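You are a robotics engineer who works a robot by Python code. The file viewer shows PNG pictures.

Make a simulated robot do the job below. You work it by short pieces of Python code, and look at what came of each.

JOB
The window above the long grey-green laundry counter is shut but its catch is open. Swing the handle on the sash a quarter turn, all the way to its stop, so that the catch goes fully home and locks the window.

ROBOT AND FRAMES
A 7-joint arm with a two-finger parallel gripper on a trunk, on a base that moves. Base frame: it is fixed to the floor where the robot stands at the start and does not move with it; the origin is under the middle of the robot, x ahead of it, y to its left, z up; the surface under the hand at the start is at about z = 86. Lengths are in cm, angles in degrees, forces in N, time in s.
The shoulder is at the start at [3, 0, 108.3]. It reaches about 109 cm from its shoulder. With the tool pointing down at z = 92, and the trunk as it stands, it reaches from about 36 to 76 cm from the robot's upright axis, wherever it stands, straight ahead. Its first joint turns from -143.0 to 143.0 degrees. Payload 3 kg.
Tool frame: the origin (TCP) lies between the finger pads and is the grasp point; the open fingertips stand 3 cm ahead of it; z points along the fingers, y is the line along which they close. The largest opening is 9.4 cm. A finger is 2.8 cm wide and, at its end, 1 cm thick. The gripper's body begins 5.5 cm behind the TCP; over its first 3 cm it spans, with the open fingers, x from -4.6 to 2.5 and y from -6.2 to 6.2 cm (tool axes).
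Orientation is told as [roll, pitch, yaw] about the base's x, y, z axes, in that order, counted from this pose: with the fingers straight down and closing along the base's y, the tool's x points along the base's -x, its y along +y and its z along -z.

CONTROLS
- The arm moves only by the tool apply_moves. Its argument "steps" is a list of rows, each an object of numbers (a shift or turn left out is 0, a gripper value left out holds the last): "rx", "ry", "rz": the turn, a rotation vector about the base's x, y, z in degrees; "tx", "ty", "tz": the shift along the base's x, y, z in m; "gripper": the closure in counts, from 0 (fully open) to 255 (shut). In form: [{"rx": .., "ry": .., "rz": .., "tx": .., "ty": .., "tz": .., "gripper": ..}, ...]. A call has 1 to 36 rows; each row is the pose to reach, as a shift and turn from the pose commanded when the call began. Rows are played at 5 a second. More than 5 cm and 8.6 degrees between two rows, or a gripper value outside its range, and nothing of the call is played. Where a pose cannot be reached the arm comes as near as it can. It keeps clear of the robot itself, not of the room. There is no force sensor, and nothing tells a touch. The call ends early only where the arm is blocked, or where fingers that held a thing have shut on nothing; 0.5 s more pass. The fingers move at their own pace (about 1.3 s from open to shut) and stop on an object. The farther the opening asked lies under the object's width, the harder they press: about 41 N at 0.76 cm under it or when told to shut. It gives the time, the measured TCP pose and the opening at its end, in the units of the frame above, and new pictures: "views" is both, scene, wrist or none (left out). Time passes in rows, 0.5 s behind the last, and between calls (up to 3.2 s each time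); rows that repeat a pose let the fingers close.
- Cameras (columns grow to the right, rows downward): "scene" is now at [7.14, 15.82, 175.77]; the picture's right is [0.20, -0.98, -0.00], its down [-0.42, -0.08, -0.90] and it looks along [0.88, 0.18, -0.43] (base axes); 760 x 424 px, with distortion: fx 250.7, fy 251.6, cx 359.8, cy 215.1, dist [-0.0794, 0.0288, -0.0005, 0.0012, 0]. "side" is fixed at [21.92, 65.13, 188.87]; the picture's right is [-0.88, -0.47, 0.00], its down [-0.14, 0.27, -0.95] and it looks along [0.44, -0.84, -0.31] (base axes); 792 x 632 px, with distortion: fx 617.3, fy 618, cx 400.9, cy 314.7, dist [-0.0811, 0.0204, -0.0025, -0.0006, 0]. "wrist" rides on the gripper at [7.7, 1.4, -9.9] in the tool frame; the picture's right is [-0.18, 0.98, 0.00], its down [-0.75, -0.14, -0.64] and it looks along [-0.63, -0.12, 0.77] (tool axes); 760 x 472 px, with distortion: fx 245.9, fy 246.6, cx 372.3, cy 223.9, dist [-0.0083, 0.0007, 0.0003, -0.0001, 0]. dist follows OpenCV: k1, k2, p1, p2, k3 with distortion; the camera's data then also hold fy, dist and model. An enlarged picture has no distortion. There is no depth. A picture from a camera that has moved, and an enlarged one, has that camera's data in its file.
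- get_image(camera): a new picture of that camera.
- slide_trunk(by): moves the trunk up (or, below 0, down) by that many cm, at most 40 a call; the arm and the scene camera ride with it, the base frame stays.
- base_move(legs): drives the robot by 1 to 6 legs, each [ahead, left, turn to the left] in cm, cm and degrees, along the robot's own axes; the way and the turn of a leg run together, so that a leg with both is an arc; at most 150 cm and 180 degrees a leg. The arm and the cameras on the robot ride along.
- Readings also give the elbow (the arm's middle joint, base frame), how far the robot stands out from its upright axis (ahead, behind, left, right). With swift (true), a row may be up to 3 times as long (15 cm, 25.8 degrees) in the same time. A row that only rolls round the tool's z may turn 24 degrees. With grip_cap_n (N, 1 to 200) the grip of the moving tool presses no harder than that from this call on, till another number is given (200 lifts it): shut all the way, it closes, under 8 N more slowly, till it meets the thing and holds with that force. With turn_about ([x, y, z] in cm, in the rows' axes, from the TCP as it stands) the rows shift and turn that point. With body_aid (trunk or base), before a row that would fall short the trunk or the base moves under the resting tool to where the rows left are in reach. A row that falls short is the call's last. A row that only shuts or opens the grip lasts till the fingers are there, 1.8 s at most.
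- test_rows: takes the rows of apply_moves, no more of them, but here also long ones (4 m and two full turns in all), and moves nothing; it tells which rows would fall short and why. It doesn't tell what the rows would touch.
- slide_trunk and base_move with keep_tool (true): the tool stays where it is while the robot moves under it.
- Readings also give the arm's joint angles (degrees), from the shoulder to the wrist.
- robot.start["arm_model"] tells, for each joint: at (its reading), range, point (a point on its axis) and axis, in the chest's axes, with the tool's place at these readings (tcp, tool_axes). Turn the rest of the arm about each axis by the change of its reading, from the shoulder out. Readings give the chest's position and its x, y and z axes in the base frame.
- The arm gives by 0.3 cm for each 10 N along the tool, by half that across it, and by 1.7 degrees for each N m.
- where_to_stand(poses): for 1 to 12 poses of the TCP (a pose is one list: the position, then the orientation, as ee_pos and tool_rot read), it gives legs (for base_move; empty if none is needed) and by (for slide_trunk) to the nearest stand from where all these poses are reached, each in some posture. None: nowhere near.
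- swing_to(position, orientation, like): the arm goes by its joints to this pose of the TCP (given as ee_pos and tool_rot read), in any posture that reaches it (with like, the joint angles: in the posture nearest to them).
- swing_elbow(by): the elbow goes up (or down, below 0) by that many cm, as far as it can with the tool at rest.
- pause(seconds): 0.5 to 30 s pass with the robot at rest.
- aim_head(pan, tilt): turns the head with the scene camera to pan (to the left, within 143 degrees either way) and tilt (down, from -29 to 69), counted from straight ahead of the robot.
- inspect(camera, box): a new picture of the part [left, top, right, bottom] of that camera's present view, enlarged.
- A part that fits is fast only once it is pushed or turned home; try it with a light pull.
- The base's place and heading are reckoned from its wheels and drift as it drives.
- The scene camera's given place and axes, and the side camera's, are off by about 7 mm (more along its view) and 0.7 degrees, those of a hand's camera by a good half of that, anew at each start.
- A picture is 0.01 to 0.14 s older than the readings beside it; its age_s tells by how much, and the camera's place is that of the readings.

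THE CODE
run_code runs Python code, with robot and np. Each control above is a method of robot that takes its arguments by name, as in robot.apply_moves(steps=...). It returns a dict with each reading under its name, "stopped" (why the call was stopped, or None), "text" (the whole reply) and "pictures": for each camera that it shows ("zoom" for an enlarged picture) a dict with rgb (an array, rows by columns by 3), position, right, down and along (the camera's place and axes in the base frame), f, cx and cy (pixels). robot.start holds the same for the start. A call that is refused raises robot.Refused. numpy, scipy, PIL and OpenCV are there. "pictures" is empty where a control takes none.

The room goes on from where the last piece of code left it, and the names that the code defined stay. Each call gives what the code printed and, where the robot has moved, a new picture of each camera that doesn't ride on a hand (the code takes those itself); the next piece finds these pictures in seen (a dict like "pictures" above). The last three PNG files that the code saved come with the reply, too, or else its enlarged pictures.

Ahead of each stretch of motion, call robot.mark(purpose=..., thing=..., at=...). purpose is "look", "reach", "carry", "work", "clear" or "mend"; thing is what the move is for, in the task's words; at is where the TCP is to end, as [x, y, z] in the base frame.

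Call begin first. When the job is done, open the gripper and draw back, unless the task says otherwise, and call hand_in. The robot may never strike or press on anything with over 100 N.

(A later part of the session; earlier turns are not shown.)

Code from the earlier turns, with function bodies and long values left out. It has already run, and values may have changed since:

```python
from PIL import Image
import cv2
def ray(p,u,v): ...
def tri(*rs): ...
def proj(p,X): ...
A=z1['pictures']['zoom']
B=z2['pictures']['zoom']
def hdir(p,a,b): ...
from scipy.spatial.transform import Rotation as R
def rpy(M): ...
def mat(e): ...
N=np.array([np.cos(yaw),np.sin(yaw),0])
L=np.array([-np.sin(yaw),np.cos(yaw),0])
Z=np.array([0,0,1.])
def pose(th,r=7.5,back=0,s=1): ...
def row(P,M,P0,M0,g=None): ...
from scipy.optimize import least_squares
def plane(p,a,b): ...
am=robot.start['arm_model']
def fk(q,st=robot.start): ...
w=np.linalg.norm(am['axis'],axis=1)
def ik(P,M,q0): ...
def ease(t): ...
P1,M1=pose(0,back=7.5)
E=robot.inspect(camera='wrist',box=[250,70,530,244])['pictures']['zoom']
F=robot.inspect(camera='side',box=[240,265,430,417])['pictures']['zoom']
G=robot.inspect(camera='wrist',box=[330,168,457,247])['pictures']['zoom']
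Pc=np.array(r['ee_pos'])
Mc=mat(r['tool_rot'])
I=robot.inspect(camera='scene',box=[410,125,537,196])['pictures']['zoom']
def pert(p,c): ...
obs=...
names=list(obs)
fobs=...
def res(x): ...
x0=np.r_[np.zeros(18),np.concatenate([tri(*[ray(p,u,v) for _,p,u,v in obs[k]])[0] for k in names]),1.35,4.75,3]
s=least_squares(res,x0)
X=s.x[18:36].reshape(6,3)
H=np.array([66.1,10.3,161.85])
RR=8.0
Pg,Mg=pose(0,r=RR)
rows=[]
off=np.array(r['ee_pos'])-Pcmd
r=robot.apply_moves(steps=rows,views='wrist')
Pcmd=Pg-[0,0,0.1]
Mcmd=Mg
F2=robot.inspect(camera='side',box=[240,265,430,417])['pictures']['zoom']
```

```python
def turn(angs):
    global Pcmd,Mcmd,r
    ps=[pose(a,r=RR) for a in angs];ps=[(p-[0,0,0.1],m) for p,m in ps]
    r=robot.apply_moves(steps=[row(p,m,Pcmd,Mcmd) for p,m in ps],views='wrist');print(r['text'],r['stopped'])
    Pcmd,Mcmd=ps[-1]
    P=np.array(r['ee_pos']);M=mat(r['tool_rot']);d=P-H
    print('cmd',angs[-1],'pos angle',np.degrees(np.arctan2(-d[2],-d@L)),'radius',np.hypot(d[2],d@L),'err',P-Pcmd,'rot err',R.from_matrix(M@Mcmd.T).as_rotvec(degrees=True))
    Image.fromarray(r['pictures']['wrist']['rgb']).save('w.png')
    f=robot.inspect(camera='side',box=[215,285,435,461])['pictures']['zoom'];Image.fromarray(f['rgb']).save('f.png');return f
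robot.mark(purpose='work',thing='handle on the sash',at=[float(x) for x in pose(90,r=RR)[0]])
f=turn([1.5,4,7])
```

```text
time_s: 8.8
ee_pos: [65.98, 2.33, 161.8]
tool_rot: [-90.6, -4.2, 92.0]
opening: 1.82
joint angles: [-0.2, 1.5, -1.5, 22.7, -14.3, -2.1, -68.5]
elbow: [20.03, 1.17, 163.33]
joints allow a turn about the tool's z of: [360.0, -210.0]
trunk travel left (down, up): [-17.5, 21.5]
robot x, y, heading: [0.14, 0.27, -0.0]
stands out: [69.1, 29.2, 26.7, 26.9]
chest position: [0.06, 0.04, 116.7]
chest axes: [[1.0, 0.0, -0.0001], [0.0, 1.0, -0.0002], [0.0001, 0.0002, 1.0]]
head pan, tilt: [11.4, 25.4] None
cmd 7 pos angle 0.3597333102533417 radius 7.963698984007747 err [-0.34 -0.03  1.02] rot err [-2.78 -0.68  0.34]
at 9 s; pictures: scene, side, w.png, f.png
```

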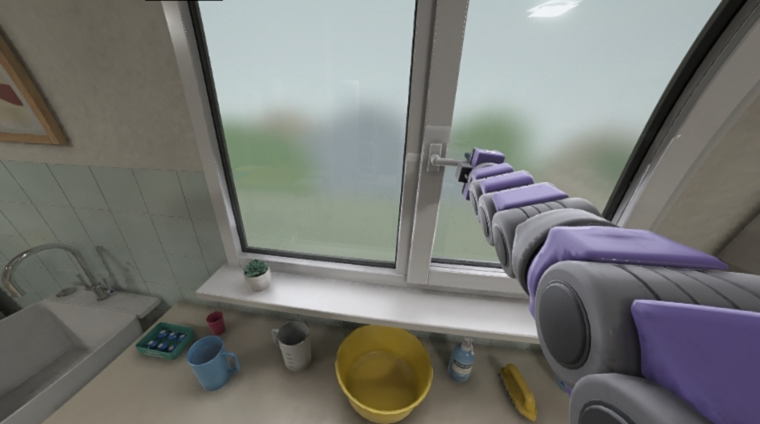

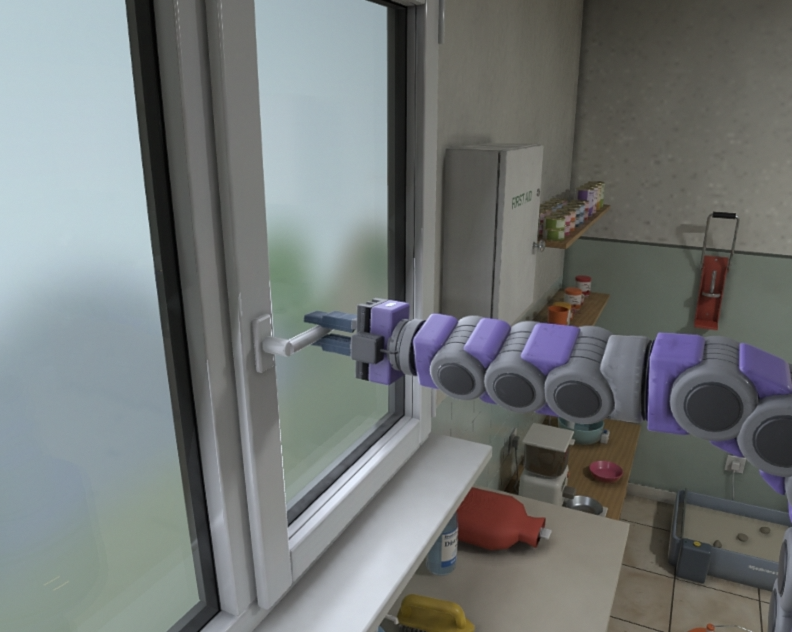

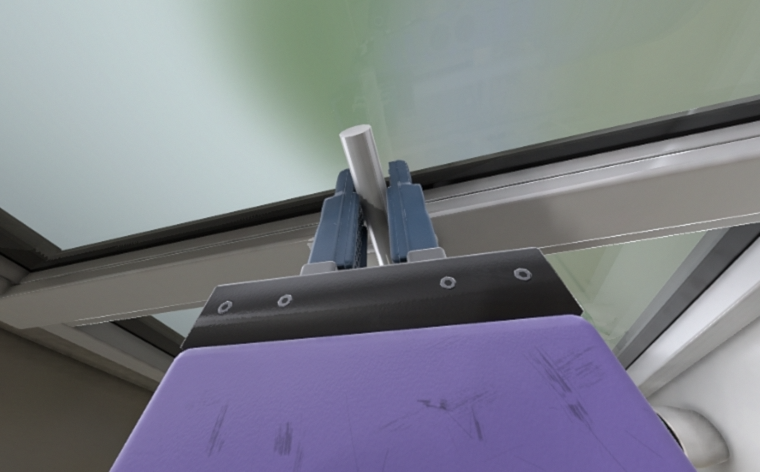

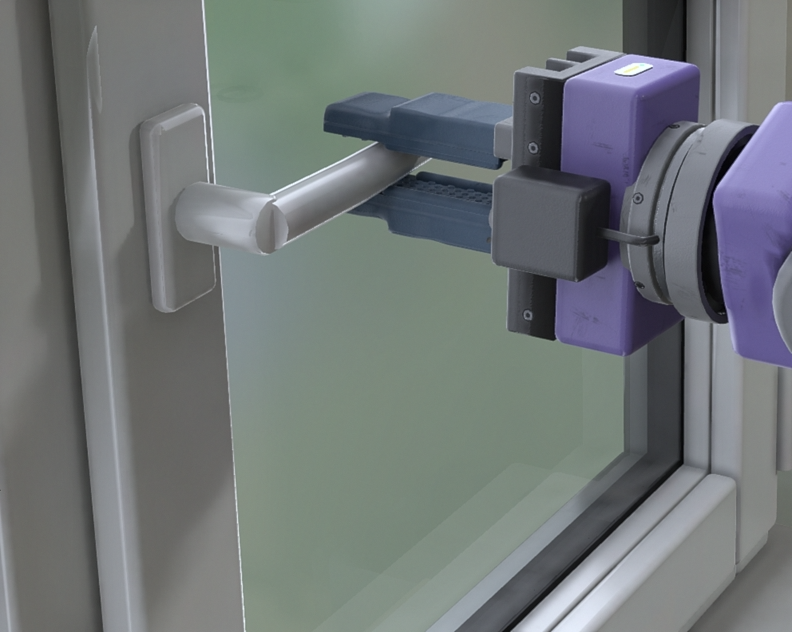

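```python
print(robot.test_rows(steps=[row(*pose(a,r=RR),Pcmd,Mcmd) for a in (0,-15,-30,-45,-60,-75,-90,-96)])['text'])
robot.mark(purpose='work',thing='handle on the sash',at=[float(x) for x in pose(-90,r=RR)[0]])
f=turn([3,-1,-4,-6])
```

```text
every row is in reach
time_s: 9.9
ee_pos: [66.02, 2.31, 161.81]
tool_rot: [-88.9, 3.2, 92.0]
opening: 1.77
joint angles: [-1.0, 1.5, -0.9, 22.2, -19.3, -0.8, -72.2]
elbow: [19.59, 1.06, 163.52]
joints allow a turn about the tool's z of: [360.0, -200.0]
trunk travel left (down, up): [-17.5, 21.5]
robot x, y, heading: [0.12, 0.27, -0.0]
stands out: [69.1, 29.2, 26.7, 26.9]
chest position: [0.15, 0.07, 116.62]
chest axes: [[1.0, 0.0, -0.0021], [0.0, 1.0, -0.001], [0.0021, 0.001, 1.0]]
head pan, tilt: [11.4, 25.4] None
cmd -6 pos angle 0.2870271954831152 radius 7.984751279676158 err [-0.3  -0.04 -0.78] rot err [2.76 1.18 0.31]
at 10 s; pictures: scene, side, w.png, f.png
```

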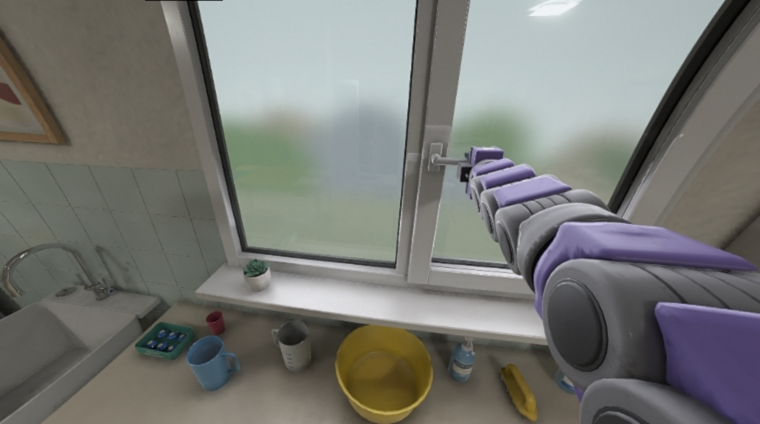

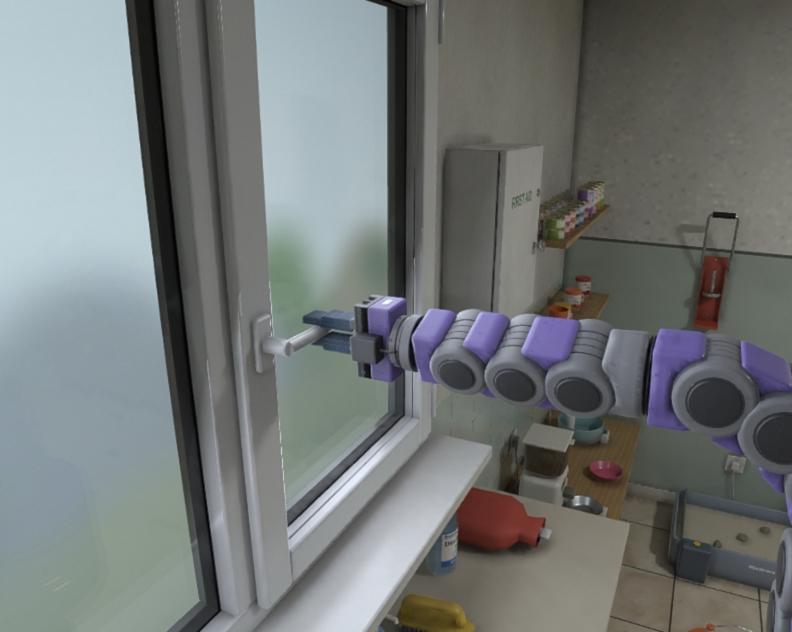

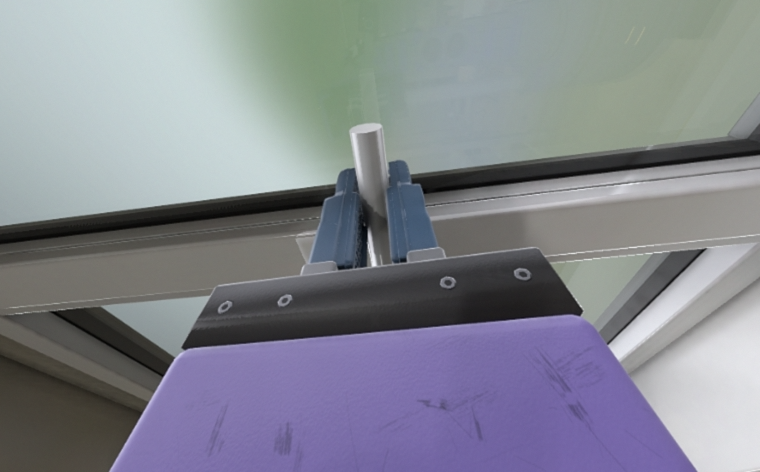

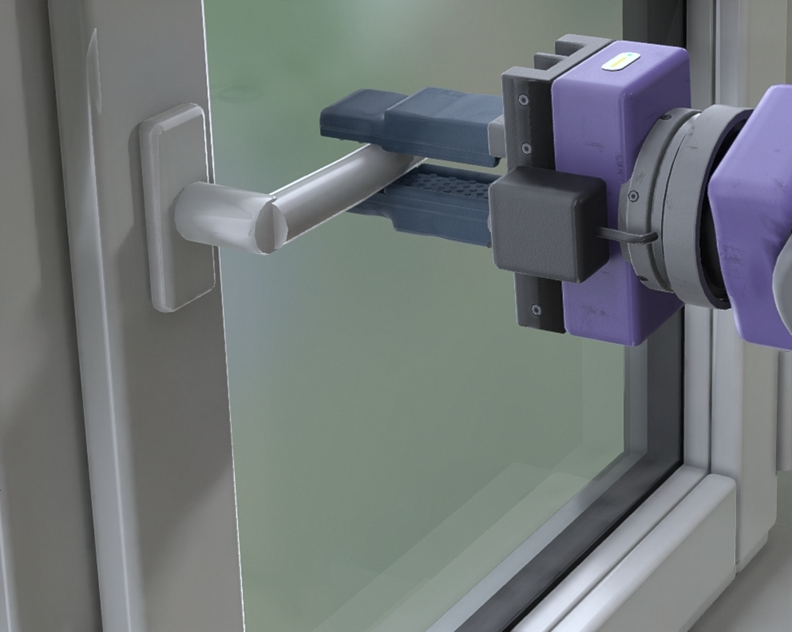

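```python
import os
print(sorted(os.listdir('.')))
fup=f
B2=robot.inspect(camera='side',box=[230,285,370,395])['pictures']['zoom']
F3=robot.inspect(camera='side',box=[240,265,430,417])['pictures']['zoom']
def edges(p,pts,half=14):
    im=cv2.GaussianBlur(p.astype(float),(0,0),1.0);g=im[...,2]-im[...,1];o=[]
    for u,v in pts:
        acc=np.mean([np.interp(np.arange(v-half,v+half+1)-0.52*du,np.arange(g.shape[0]),im[:,u+du,2]) for du in range(-8,9)],0)
        d=np.abs(np.diff(acc))**2;o.append(v-half+.5+(d*np.arange(len(d))).sum()/d.sum())
    return np.array(o)
pts=[(235,297),(270,279),(300,264)]
for nme,p in (('before',F),('gripped',F2),('up',F3)):print(nme,edges(p['rgb'],pts,8))
Image.fromarray(np.vstack([np.hstack([F['rgb'][180:450,40:440],F2['rgb'][180:450,40:440]]),np.hstack([F3['rgb'][180:450,40:440],np.clip(128+3*(F3['rgb'].astype(int)-F['rgb']),0,255).astype('uint8')[180:450,40:440]])])).save('cmp.png')
Image.fromarray(B2['rgb']).save('b2.png')
Image.fromarray(robot.inspect(camera='side',box=[100,0,460,288])['pictures']['zoom']['rgb']).save('top.png')
```

```text
['.link', '.mark', '.new', '.shown', 'f.png', 'f2.png', 'now.json', 'pics', 'printed.txt', 'w.png', 'w1.png', 'w2.png', 'z3.png', 'z4.png']
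before [294.64 277.19 261.75]
gripped [294.58 277.25 262.08]
up [294.55 277.25 262.  ]
at 10 s; pictures: cmp.png, b2.png, top.png
```

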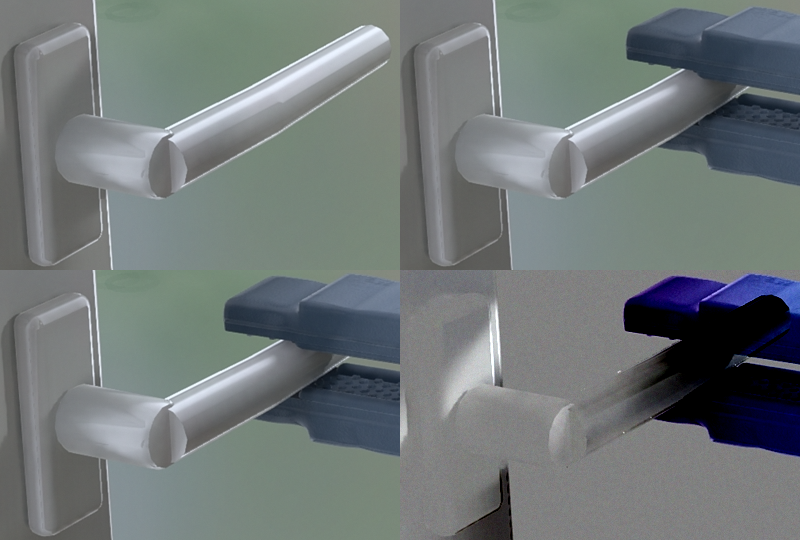

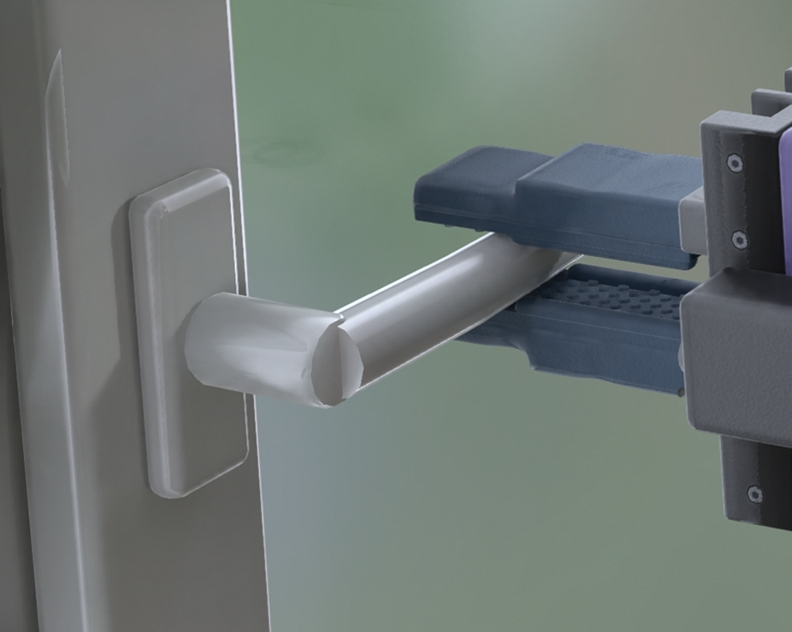

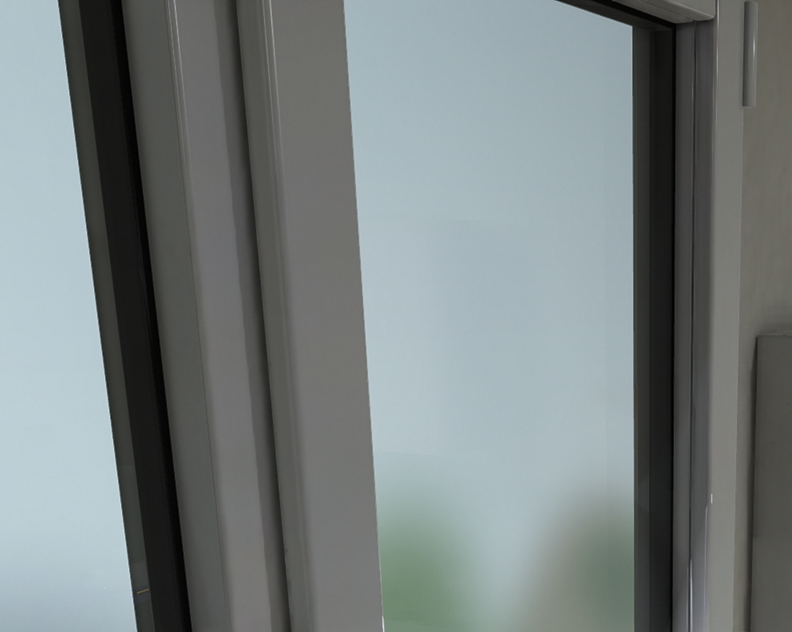

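```python
print(sorted(os.listdir('pics')))
def jac(q):
    p0,m0,_=fk(q);J=[]
    for i in range(7):
        d=np.array(q,float);d[i]+=0.01/w[i];p,m,_=fk(d)
        J.append(np.r_[(p-p0)/100,R.from_matrix(m@m0.T).as_rotvec()]/np.radians(0.01))
    return np.array(J).T
qs={'grip':[-0.4,1.5,-1.4,22.3,-16.5,-1.2,-70.7],'down':[-0.2,1.5,-1.5,22.7,-14.3,-2.1,-68.5],'up':[-1.0,1.5,-0.9,22.2,-19.3,-0.8,-72.2]}
for k,q in qs.items():
    p,m,_=fk(q,r);print(k,p,rpy(m))
print(jac(am['at']));print(jac(qs['grip']))
```

```text
['000_scene.json', '000_scene.png', '000_side.json', '000_side.png', '000_wrist.json', '000_wrist.png', '001_scene.json', '001_scene.png', '001_side.json', '001_side.png', '002_zoom.json', '002_zoom.png', '003_zoom.json', '003_zoom.png', '004_zoom.json', '004_zoom.png', '005_zoom.json', '005_zoom.png', '010_scene.json', '010_scene.png', '010_side.json', '010_side.png', '012_scene.json', '012_scene.png', '012_side.json', '012_side.png', '014_wrist.json', '014_wrist.png', '015_scene.json', '015_scene.png', '015_side.json', '015_side.png', '016_zoom.json', '016_zoom.png', '017_zoom.json', '017_zoom.png', '018_zoom.json', '018_zoom.png', '019_zoom.json', '019_zoom.png', '020_wrist.json', '020_wrist.png', '021_zoom.json', '021_zoom.png', '022_scene.json', '022_scene.png', '022_side.json', '022_side.png', '023_wrist.json', '023_wrist.png', '024_zoom.json', '024_zoom.png', '025_scene.json', '025_scene.png', '025_side.json', '025_side.png', '027_wrist.json', '027_wrist.png', '028_zoom.json', '028_zoom.png', '029_scene.json', '029_scene.png', '029_side.json', '029_side.png', '030_zoom.json', '030_zoom.png', '031_zoom.json', '031_zoom.png', '032_zoom.json', '032_zoom.png']
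grip [ 65.44   0.51 155.61] [-89.7    0.07  91.62]
down [ 65.17   0.78 155.22] [-90.72  -4.16  92.08]
up [ 65.5    0.46 155.62] [-88.94   3.38  91.96]
[[-0.24 -0.12  0.01 -0.34  0.12 -0.17 -0.  ]
 [-0.48  0.08 -0.04  0.13  0.22  0.1   0.  ]
 [ 0.   -0.49  0.04 -0.19  0.   -0.   -0.  ]
 [ 0.    0.54  0.69  0.42  0.79  0.5   0.  ]
 [ 0.    0.84 -0.44  0.89 -0.46  0.87  0.  ]
 [-1.    0.   -0.58 -0.17 -0.42  0.   -1.  ]]
[[ 0.    0.26  0.   -0.09 -0.    0.    0.  ]
 [-0.63  0.   -0.17 -0.02  0.06 -0.06 -0.  ]
 [ 0.   -0.58 -0.01 -0.43 -0.02 -0.18 -0.  ]
 [-0.   -0.01  1.   -0.01  1.   -0.03  1.  ]
 [ 0.    1.    0.01  1.    0.01  0.94  0.03]
 [-1.    0.   -0.08 -0.05 -0.06 -0.33 -0.01]]
at 10 s; pictures: none, as the robot has not moved
```

```python
dn=np.array(Image.open('pics/024_zoom.png').convert('RGB'));up=fup['rgb']
pts=[(290,186),(310,176),(330,166),(350,156)]
print(edges(dn,pts,8),edges(up,pts,8))
pts=[(300,235),(320,224),(340,213)]
print(edges(dn,pts,7),edges(up,pts,7))
c=np.vstack([dn[130:270,160:440],up[130:270,160:440],np.clip(128+3*(dn.astype(int)-up),0,255).astype('uint8')[130:270,160:440]])
Image.fromarray(c).resize((700,1050),Image.LANCZOS).save('cmp.png')
from scipy.optimize import nnls
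J0=jac(am['at']);J1=jac(qs['grip'])
for cs_ in ([.3,1,1,1,3,3,25],[.3,1.1,1,.6,3,1,28]):
    Cq=np.diag(np.array(cs_)*1e-3)
    for J in (J0,J1):
        Cc=J@Cq@J.T;print(np.diag(Cc)[:3]*1000,np.degrees(np.diag(Cc)[3:]),np.degrees(Cc[4,2])*10)
```

```text
[185.27 175.52 165.93 155.8 ] [184.29 174.41 164.65 154.36]
[233.94 223.05 212.3 ] [233.02 222.05 210.9 ]
[0.28 0.26 0.28] [0.2  0.26 1.5 ] -0.34521449642937574
[0.07 0.17 0.63] [1.66 0.27 0.04] -0.880584124436682
[0.18 0.24 0.29] [0.17 0.16 1.67] -0.3310052090865159
[0.08 0.16 0.52] [1.83 0.15 0.02] -0.6163111823337278
at 10 s; pictures: cmp.png
```

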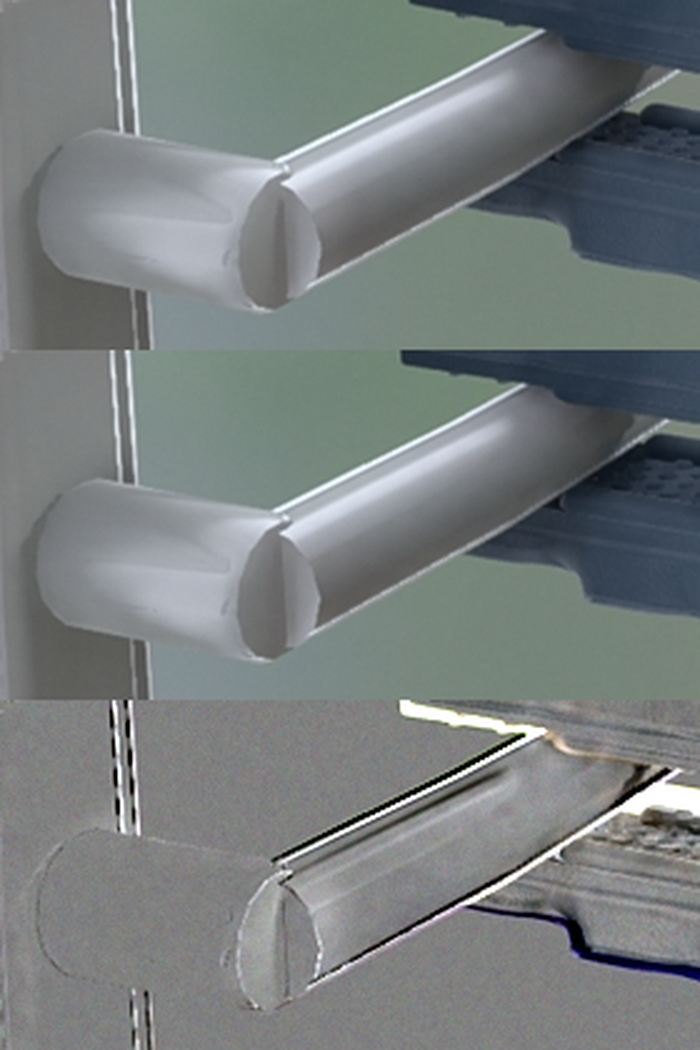

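```python
from scipy.ndimage import map_coordinates
def prof(p,rgb,rad,side):
    # sample across the lever's outline in a fixed 3D frame
    zs=np.linspace(0.55,1.45,61)*side;out=[]
    g=rgb[...,1].astype(float)-(rgb[...,2].astype(float)+rgb[...,0])/2
    for rr in np.linspace(rad-.4,rad+.4,13):
        uv=np.array([proj(p,[66.3,10.16-rr,162.23+z]) for z in zs]);out.append(map_coordinates(g,uv.T[::-1],order=1))
    a=np.mean(out,0);a=(a-a[:8].mean())/(a[-8:].mean()-a[:8].mean())
    return side*(1.45-a.mean()*0.9)
ims=[('before F',F,F['rgb']),('before B',B,B['rgb']),('gripped',F2,F2['rgb']),('down',fup,dn),('up f',fup,up),('up F',F3,F3['rgb']),('up B',B2,B2['rgb'])]
np.set_printoptions(precision=3)
for nme,p,im in ims: print(nme,np.array([prof(p,im,x,1) for x in (1.3,2.1,2.9,3.7,4.5,5.3,6.1)]),np.array([prof(p,im,x,-1) for x in (2.1,2.9,3.7,4.5)]))
np.set_printoptions(precision=2)
```

```text
before F [0.974 0.993 1.005 1.008 1.018 1.041 1.056] [-1.022 -1.055 -1.02  -1.008]
before B [0.964 0.981 0.991 0.996 1.    1.028 1.042] [-1.027 -1.056 -1.036 -1.015]
gripped [0.969 0.986 0.992 1.    1.002 0.81  0.606] [-1.039 -1.021 -1.015 -1.06 ]
down [ 0.948  0.965  0.965  0.958  0.95   0.834 -1.48 ] [-1.072 -1.088 -1.066 -1.171]
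up f [0.983 1.002 0.998 1.003 1.013 0.715 0.294] [-1.038 -1.036 -1.004 -1.11 ]
up F [0.97  0.99  1.    1.004 1.006 0.702 0.312] [-1.04  -1.028 -1.014 -1.126]
up B [0.951 0.971 0.982 0.989 0.996 0.604 0.503] [-1.046 -1.04  -1.018 -1.13 ]
at 10 s; pictures: none, as the robot has not moved
```

```python
def turn2(lst):
    global Pcmd,Mcmd,r
    ps=[(pose(a,r=RR)[0]-[0,0,0.1]+N*dx,pose(b)[1]) for a,b,dx in lst]
    return go(ps)
def go(ps):
    global Pcmd,Mcmd,r
    r=robot.apply_moves(steps=[row(p,m,Pcmd,Mcmd) for p,m in ps],views='wrist');print(r['text'],r['stopped'])
    Pcmd,Mcmd=ps[-1]
    P=np.array(r['ee_pos']);M=mat(r['tool_rot']);d=P-H
    print('pos angle',np.degrees(np.arctan2(-d[2],-d@L)),'roll',np.degrees(np.arctan2(-M[2,0],-M[:,0]@L)),'radius',np.hypot(d[2],d@L),'err',P-Pcmd,'rot err',R.from_matrix(M@Mcmd.T).as_rotvec(degrees=True))
    Image.fromarray(r['pictures']['wrist']['rgb']).save('w.png')
    f=robot.inspect(camera='side',box=[215,285,435,461])['pictures']['zoom'];Image.fromarray(f['rgb']).save('f.png');return f
robot.mark(purpose='work',thing='handle on the sash',at=[float(x) for x in pose(90,r=RR)[0]])
f=turn2([(-2,-2,0),(3,2,0),(7,5,0.05),(10,7,0.1),(12,8,0.15)])
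print(np.array([prof(f,f['rgb'],x,1) for x in (1.3,2.1,2.9,3.7,4.5)]))
```

```text
time_s: 11.1
ee_pos: [65.96, 2.29, 161.25]
tool_rot: [-90.9, -6.1, 91.9]
opening: 1.71
joint angles: [0.3, 1.5, -2.2, 22.9, -13.3, -2.5, -66.4]
elbow: [20.39, 1.72, 162.93]
joints allow a turn about the tool's z of: [360.0, -200.0]
trunk travel left (down, up): [-17.5, 21.5]
robot x, y, heading: [0.14, 0.27, -0.0]
stands out: [69.1, 29.3, 26.7, 26.9]
chest position: [-0.2, -0.04, 116.69]
chest axes: [[1.0, 0.0, 0.0006], [0.0, 1.0, 0.0002], [-0.0006, -0.0002, 1.0]]
head pan, tilt: [11.4, 25.4] None
pos angle 4.287568580175011 roll 6.100082987988645 radius 8.025428130748407 err [-0.51 -0.19  1.16] rot err [-1.87 -0.95  0.19]
[ 0.9   0.89  0.82  0.78 -0.15]
at 11 s; pictures: scene, side, w.png, f.png
```

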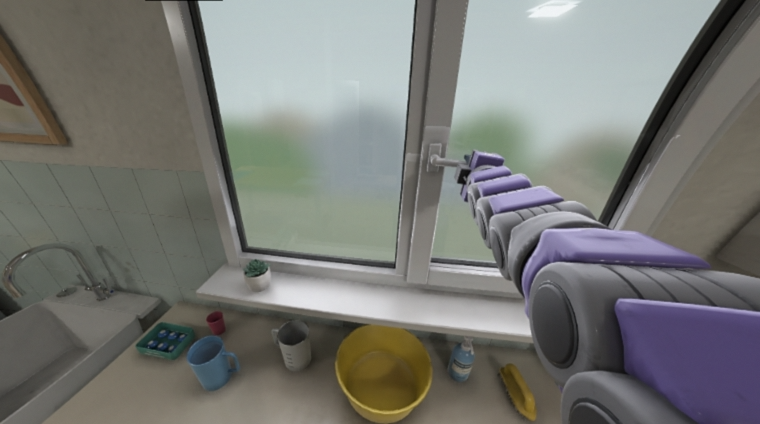

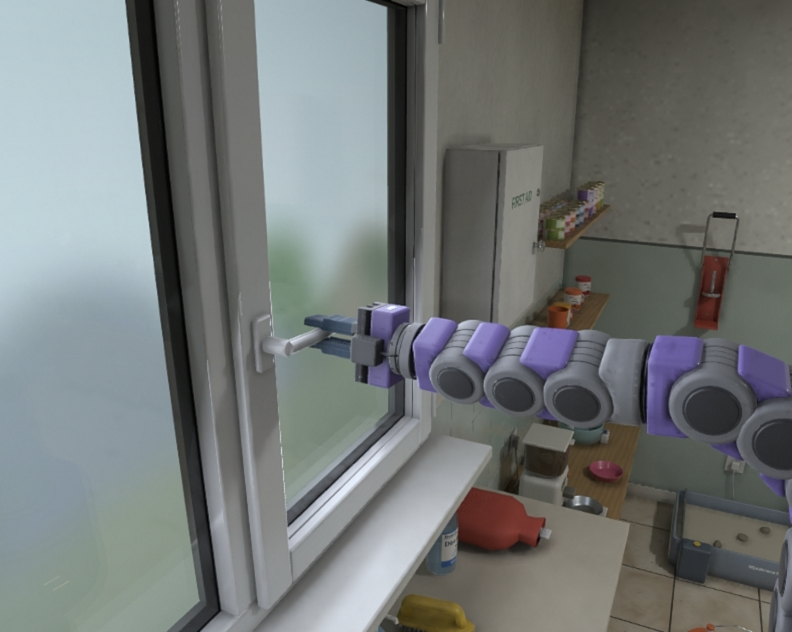

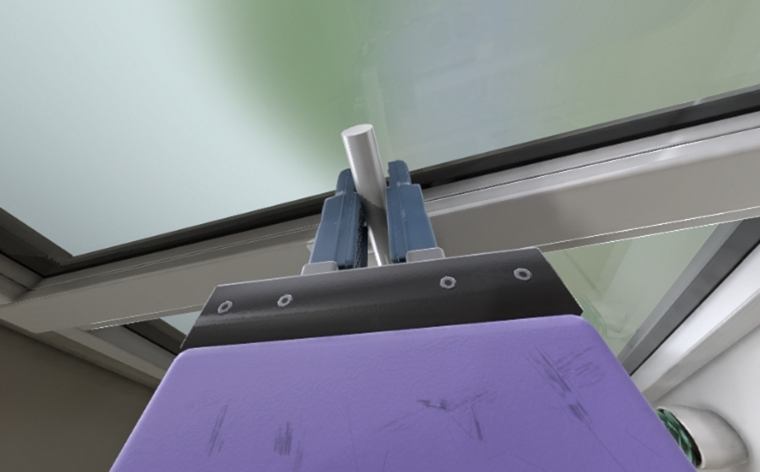

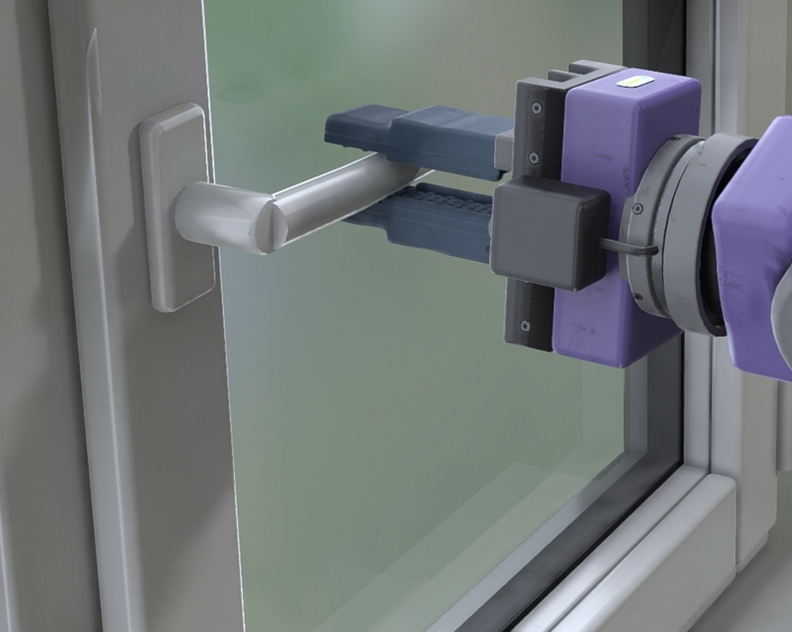

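```python
f=turn2([(15,11,0.15),(18,14,0.15),(21,17,0.15)])
```

```text
time_s: 12.0
ee_pos: [66.0, 2.5, 160.02]
tool_rot: [-91.3, -14.8, 92.1]
opening: 1.71
joint angles: [0.2, 1.4, -2.6, 23.7, -8.2, -3.6, -62.1]
elbow: [20.17, 2.06, 162.76]
joints allow a turn about the tool's z of: [360.0, -190.0]
trunk travel left (down, up): [-17.5, 21.5]
robot x, y, heading: [0.14, 0.27, -0.0]
stands out: [69.0, 29.3, 26.7, 26.9]
chest position: [0.03, -0.12, 116.63]
chest axes: [[1.0, -0.0001, 0.0004], [0.0001, 1.0, 0.0007], [-0.0004, -0.0007, 1.0]]
head pan, tilt: [11.4, 25.4] None
pos angle 13.213201142107696 roll 14.800538822751408 radius 8.006118601963141 err [-0.46 -0.34  1.14] rot err [-2.16 -1.32  0.14]
at 12 s; pictures: scene, side, w.png, f.png
```

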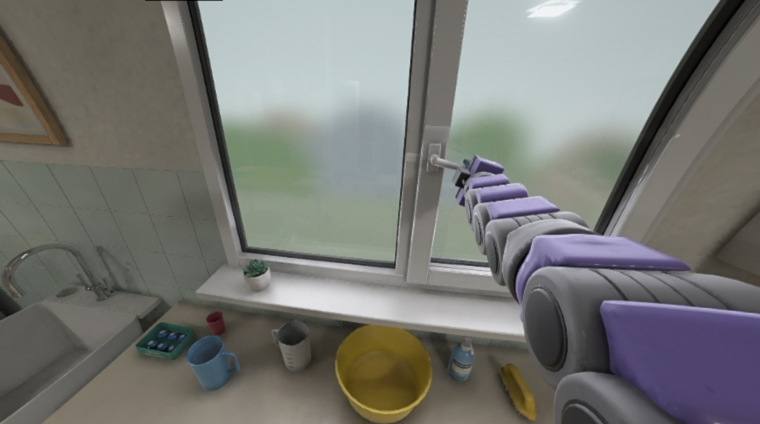

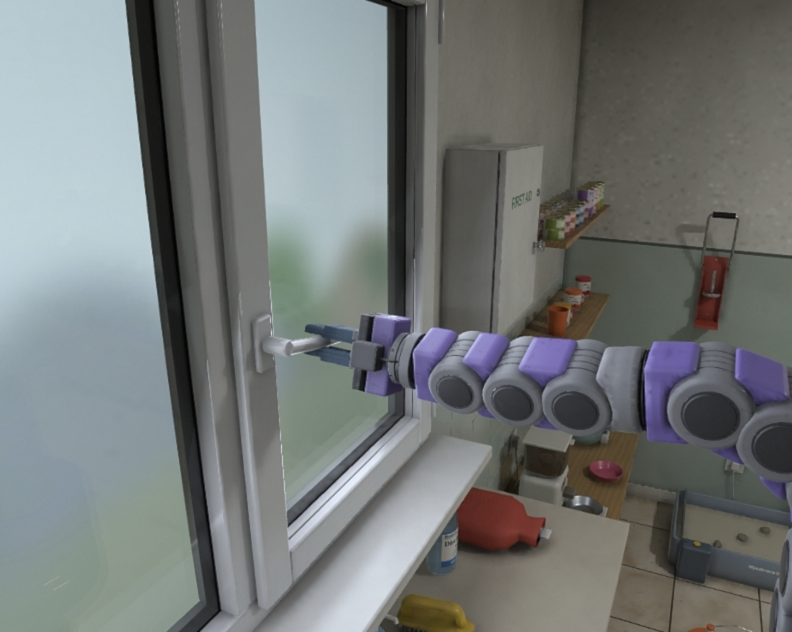

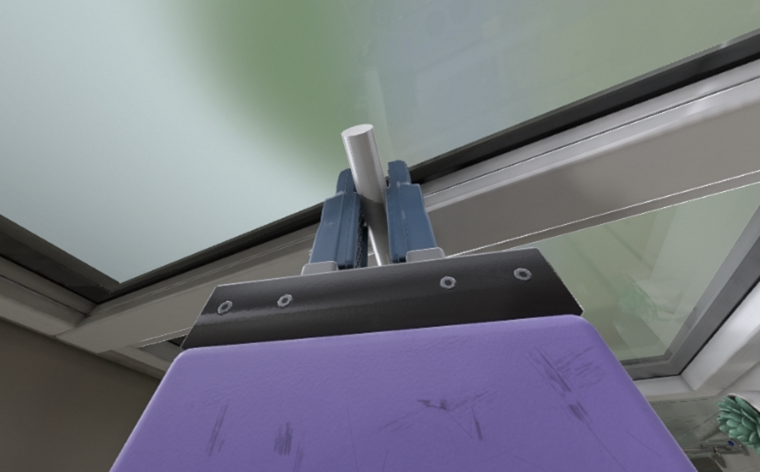

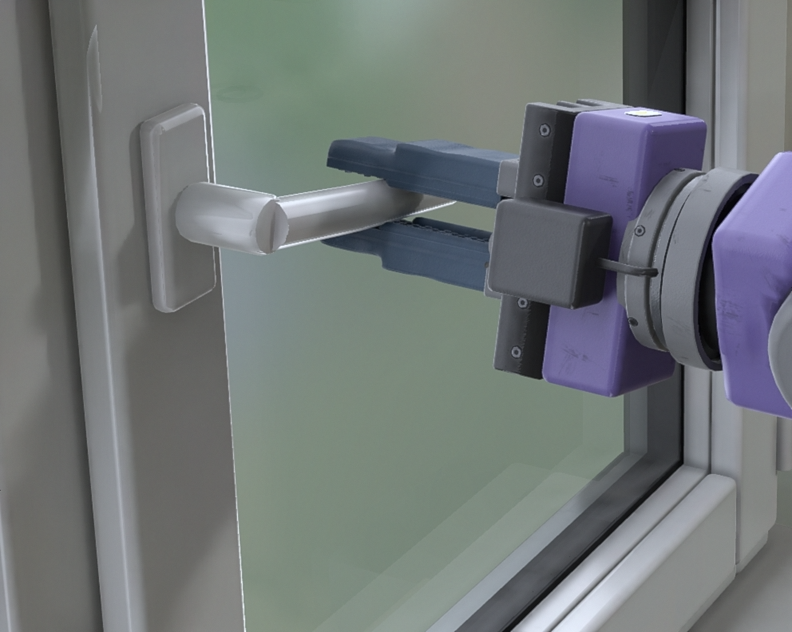

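```python
f=turn2([(a,a-4,0.15) for a in [24,28,33,38,43,48,53,58,63,68,73,77,81,84,86]])
```

```text
time_s: 15.4
ee_pos: [65.84, 8.46, 154.23]
tool_rot: [-90.4, -80.6, 91.2]
opening: 1.79
joint angles: [-13.9, 1.9, -0.5, 26.1, 34.7, -7.9, -41.2]
elbow: [21.19, 4.77, 160.97]
joints allow a turn about the tool's z of: [280.0, -190.0]
trunk travel left (down, up): [-17.5, 21.5]
robot x, y, heading: [0.14, 0.27, -0.0]
stands out: [68.8, 29.6, 26.7, 26.9]
chest position: [-0.02, -0.92, 116.69]
chest axes: [[1.0, -0.0001, 0.0003], [0.0001, 1.0, 0.0079], [-0.0003, -0.0079, 1.0]]
head pan, tilt: [11.4, 25.4] None
pos angle 76.4813547256233 roll 80.60022498313039 radius 7.837136480870373 err [-0.43 -1.29  0.46] rot err [-1.4  -0.09 -0.8 ]
at 15 s; pictures: scene, side, w.png, f.png
```

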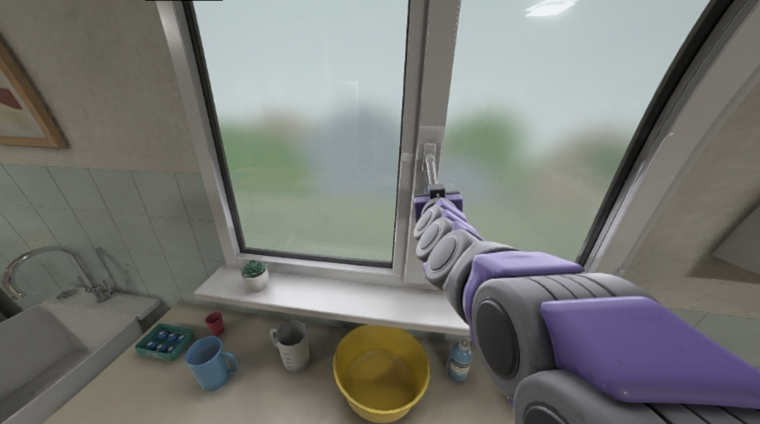

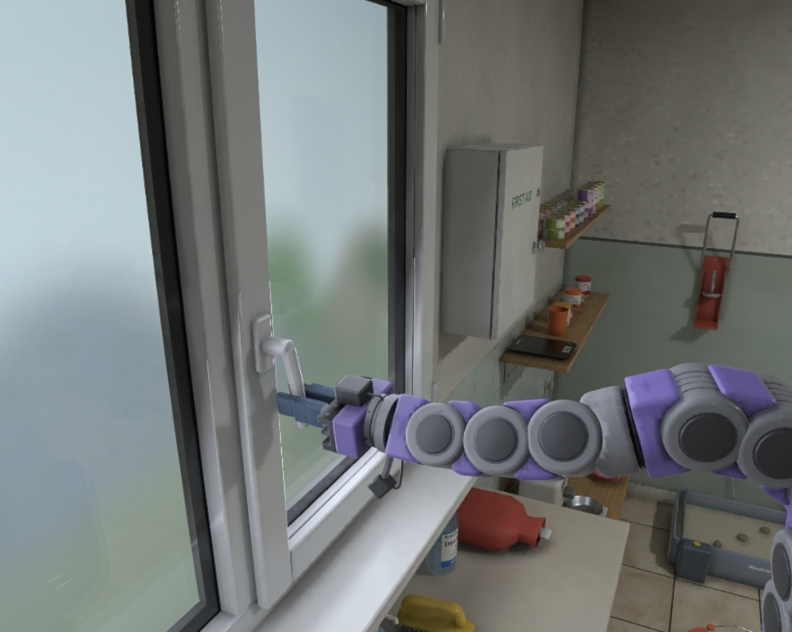

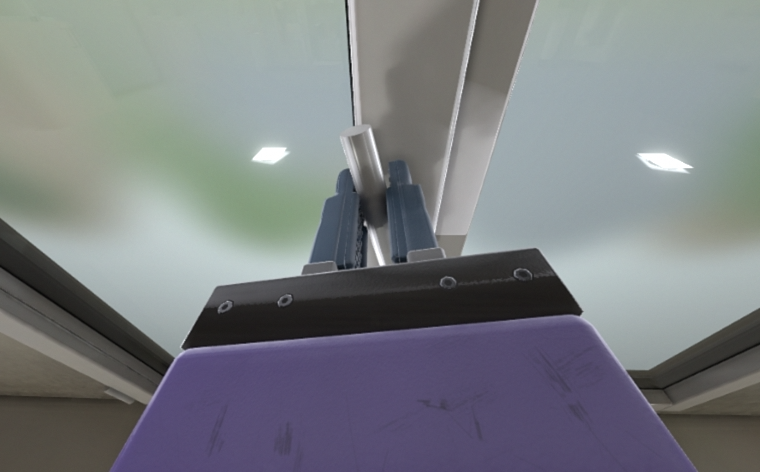

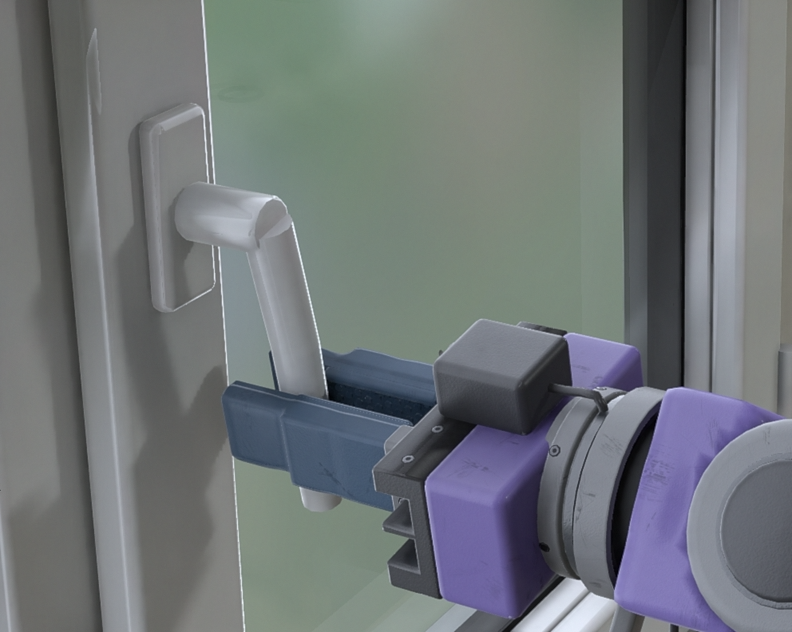

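```python
def led(a,lead,roll):
    t=R.from_rotvec(N*np.radians(a)).apply(-Z)
    return pose(a,r=RR)[0]-[0,0,0.0]+N*0.15+t*lead,pose(roll)[1]
print(Pcmd,led(76.5,1.36,82)[0])
f=go([led(a,1.36,a+5) for a in (79,82,85,88,90)])
```

```text
[ 66.27   9.75 153.77] [ 66.27   9.76 153.75]
time_s: 16.8
ee_pos: [65.66, 10.24, 153.88]
tool_rot: [86.5, -86.9, -85.7]
opening: 1.76
joint angles: [-17.9, 2.1, 0.8, 25.9, 41.3, -8.7, -37.3]
elbow: [21.25, 5.19, 160.77]
joints allow a turn about the tool's z of: [260.0, -210.0]
trunk travel left (down, up): [-17.5, 21.5]
robot x, y, heading: [0.14, 0.26, -0.0]
stands out: [68.7, 29.6, 26.7, 26.9]
chest position: [0.0, -0.99, 116.76]
chest axes: [[1.0, -0.0002, -0.0001], [0.0002, 1.0, 0.0088], [0.0001, -0.0088, 1.0]]
head pan, tilt: [11.4, 25.4] None
pos angle 89.65715616967567 roll 93.09656531345526 radius 7.9701426862805205 err [-0.55 -1.42  0.03] rot err [-1.91  0.15 -0.79]
at 17 s; pictures: scene, side, w.png, f.png
```

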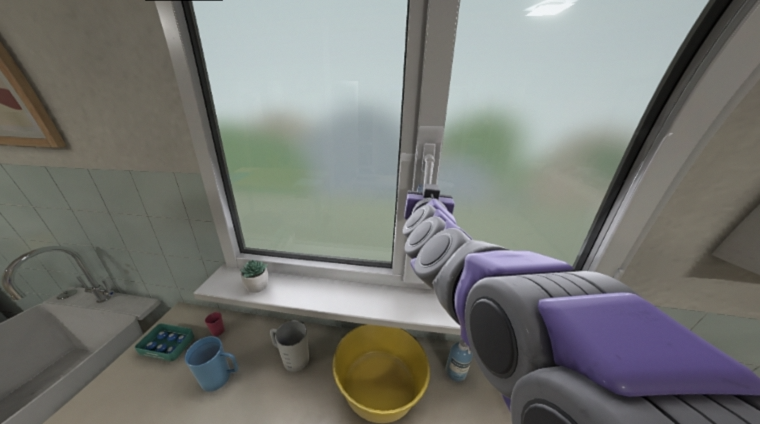

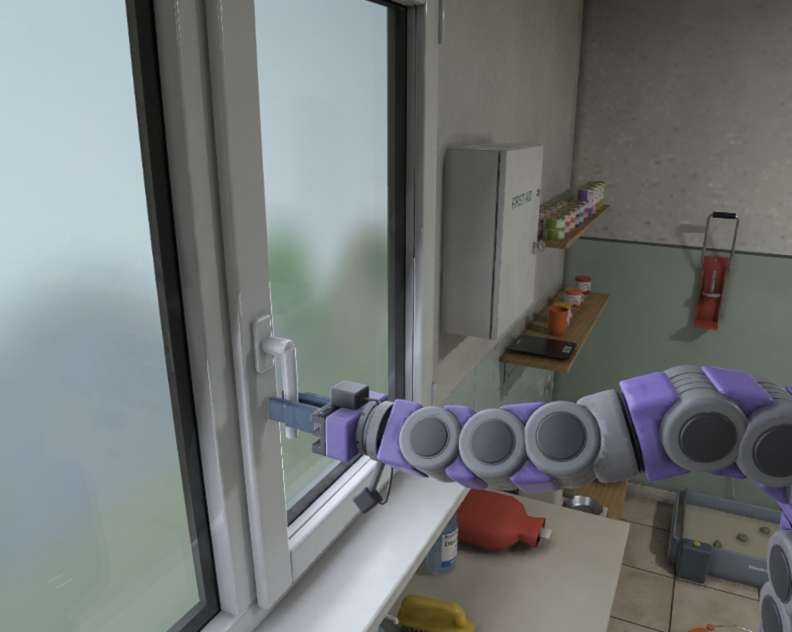

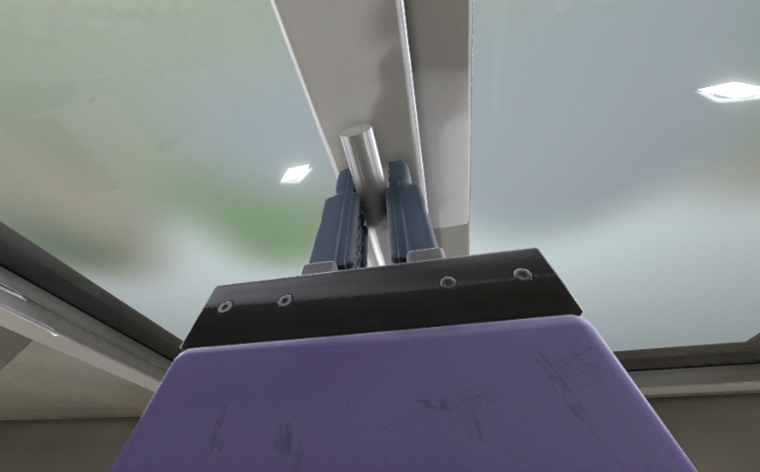

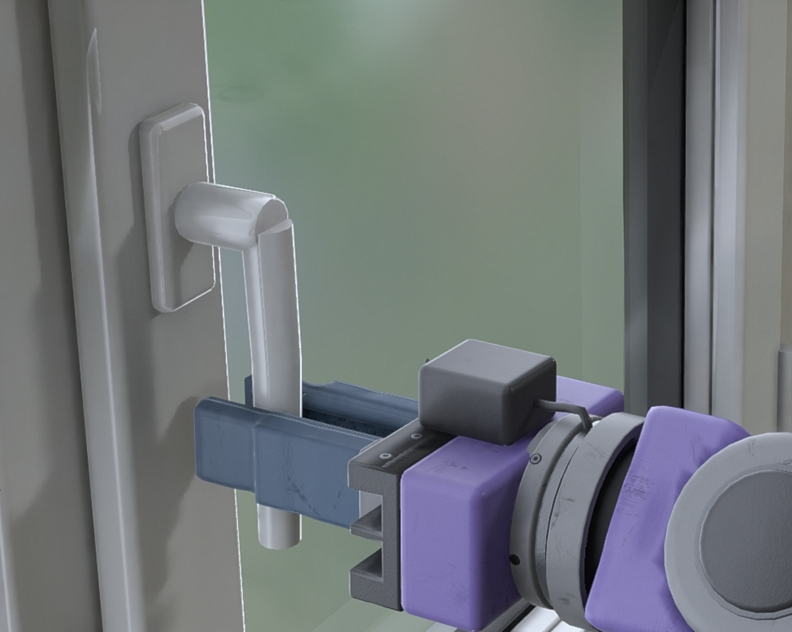

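```python
f90=f
f=go([led(90,1.62,95.5),led(90,1.9,96)])
def tipx(p):
    g=p['rgb'][525:540,245:320].astype(float).mean(0);c=g[:,1]-(g[:,0]+g[:,2])/2
    m=np.clip((np.median(np.r_[c[:4],c[-8:]])-c)/(np.median(np.r_[c[:4],c[-8:]])-np.median(c[25:45])),0,1);m[m<.25]=0
    return 245+(m*np.arange(len(m))).sum()/m.sum()
print(tipx(f90),tipx(f))
for a in (86,88,90,92):
    h=np.array([66.16,10.16,162.23]);print(a,proj(f,h+R.from_rotvec(N*np.radians(a)).apply(np.array([66.93,-2.09,162.26])-h)))
```

```text
time_s: 17.4
ee_pos: [65.66, 10.25, 153.91]
tool_rot: [85.7, -85.8, -85.2]
opening: 1.82
joint angles: [-18.2, 2.2, 0.2, 25.8, 43.4, -8.7, -37.0]
elbow: [21.56, 5.89, 160.66]
joints allow a turn about the tool's z of: [260.0, -210.0]
trunk travel left (down, up): [-17.5, 21.5]
robot x, y, heading: [0.14, 0.23, -0.0]
stands out: [68.7, 29.7, 26.7, 26.9]
chest position: [0.08, -1.38, 116.65]
chest axes: [[1.0, -0.0004, -0.0003], [0.0004, 0.9999, 0.0114], [0.0003, -0.0114, 0.9999]]
head pan, tilt: [11.4, 25.4] None
pos angle 89.72799152303074 roll 94.19347458955592 radius 7.940089477573444 err [-0.54 -1.95  0.06] rot err [-1.82  0.28 -1.08]
278.6819664754191 278.6513874614594
86 [295.62 531.99]
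88 [288.63 537.86]
90 [281.55 543.42]
92 [274.37 548.66]
at 17 s; pictures: scene, side, w.png, f.png
```

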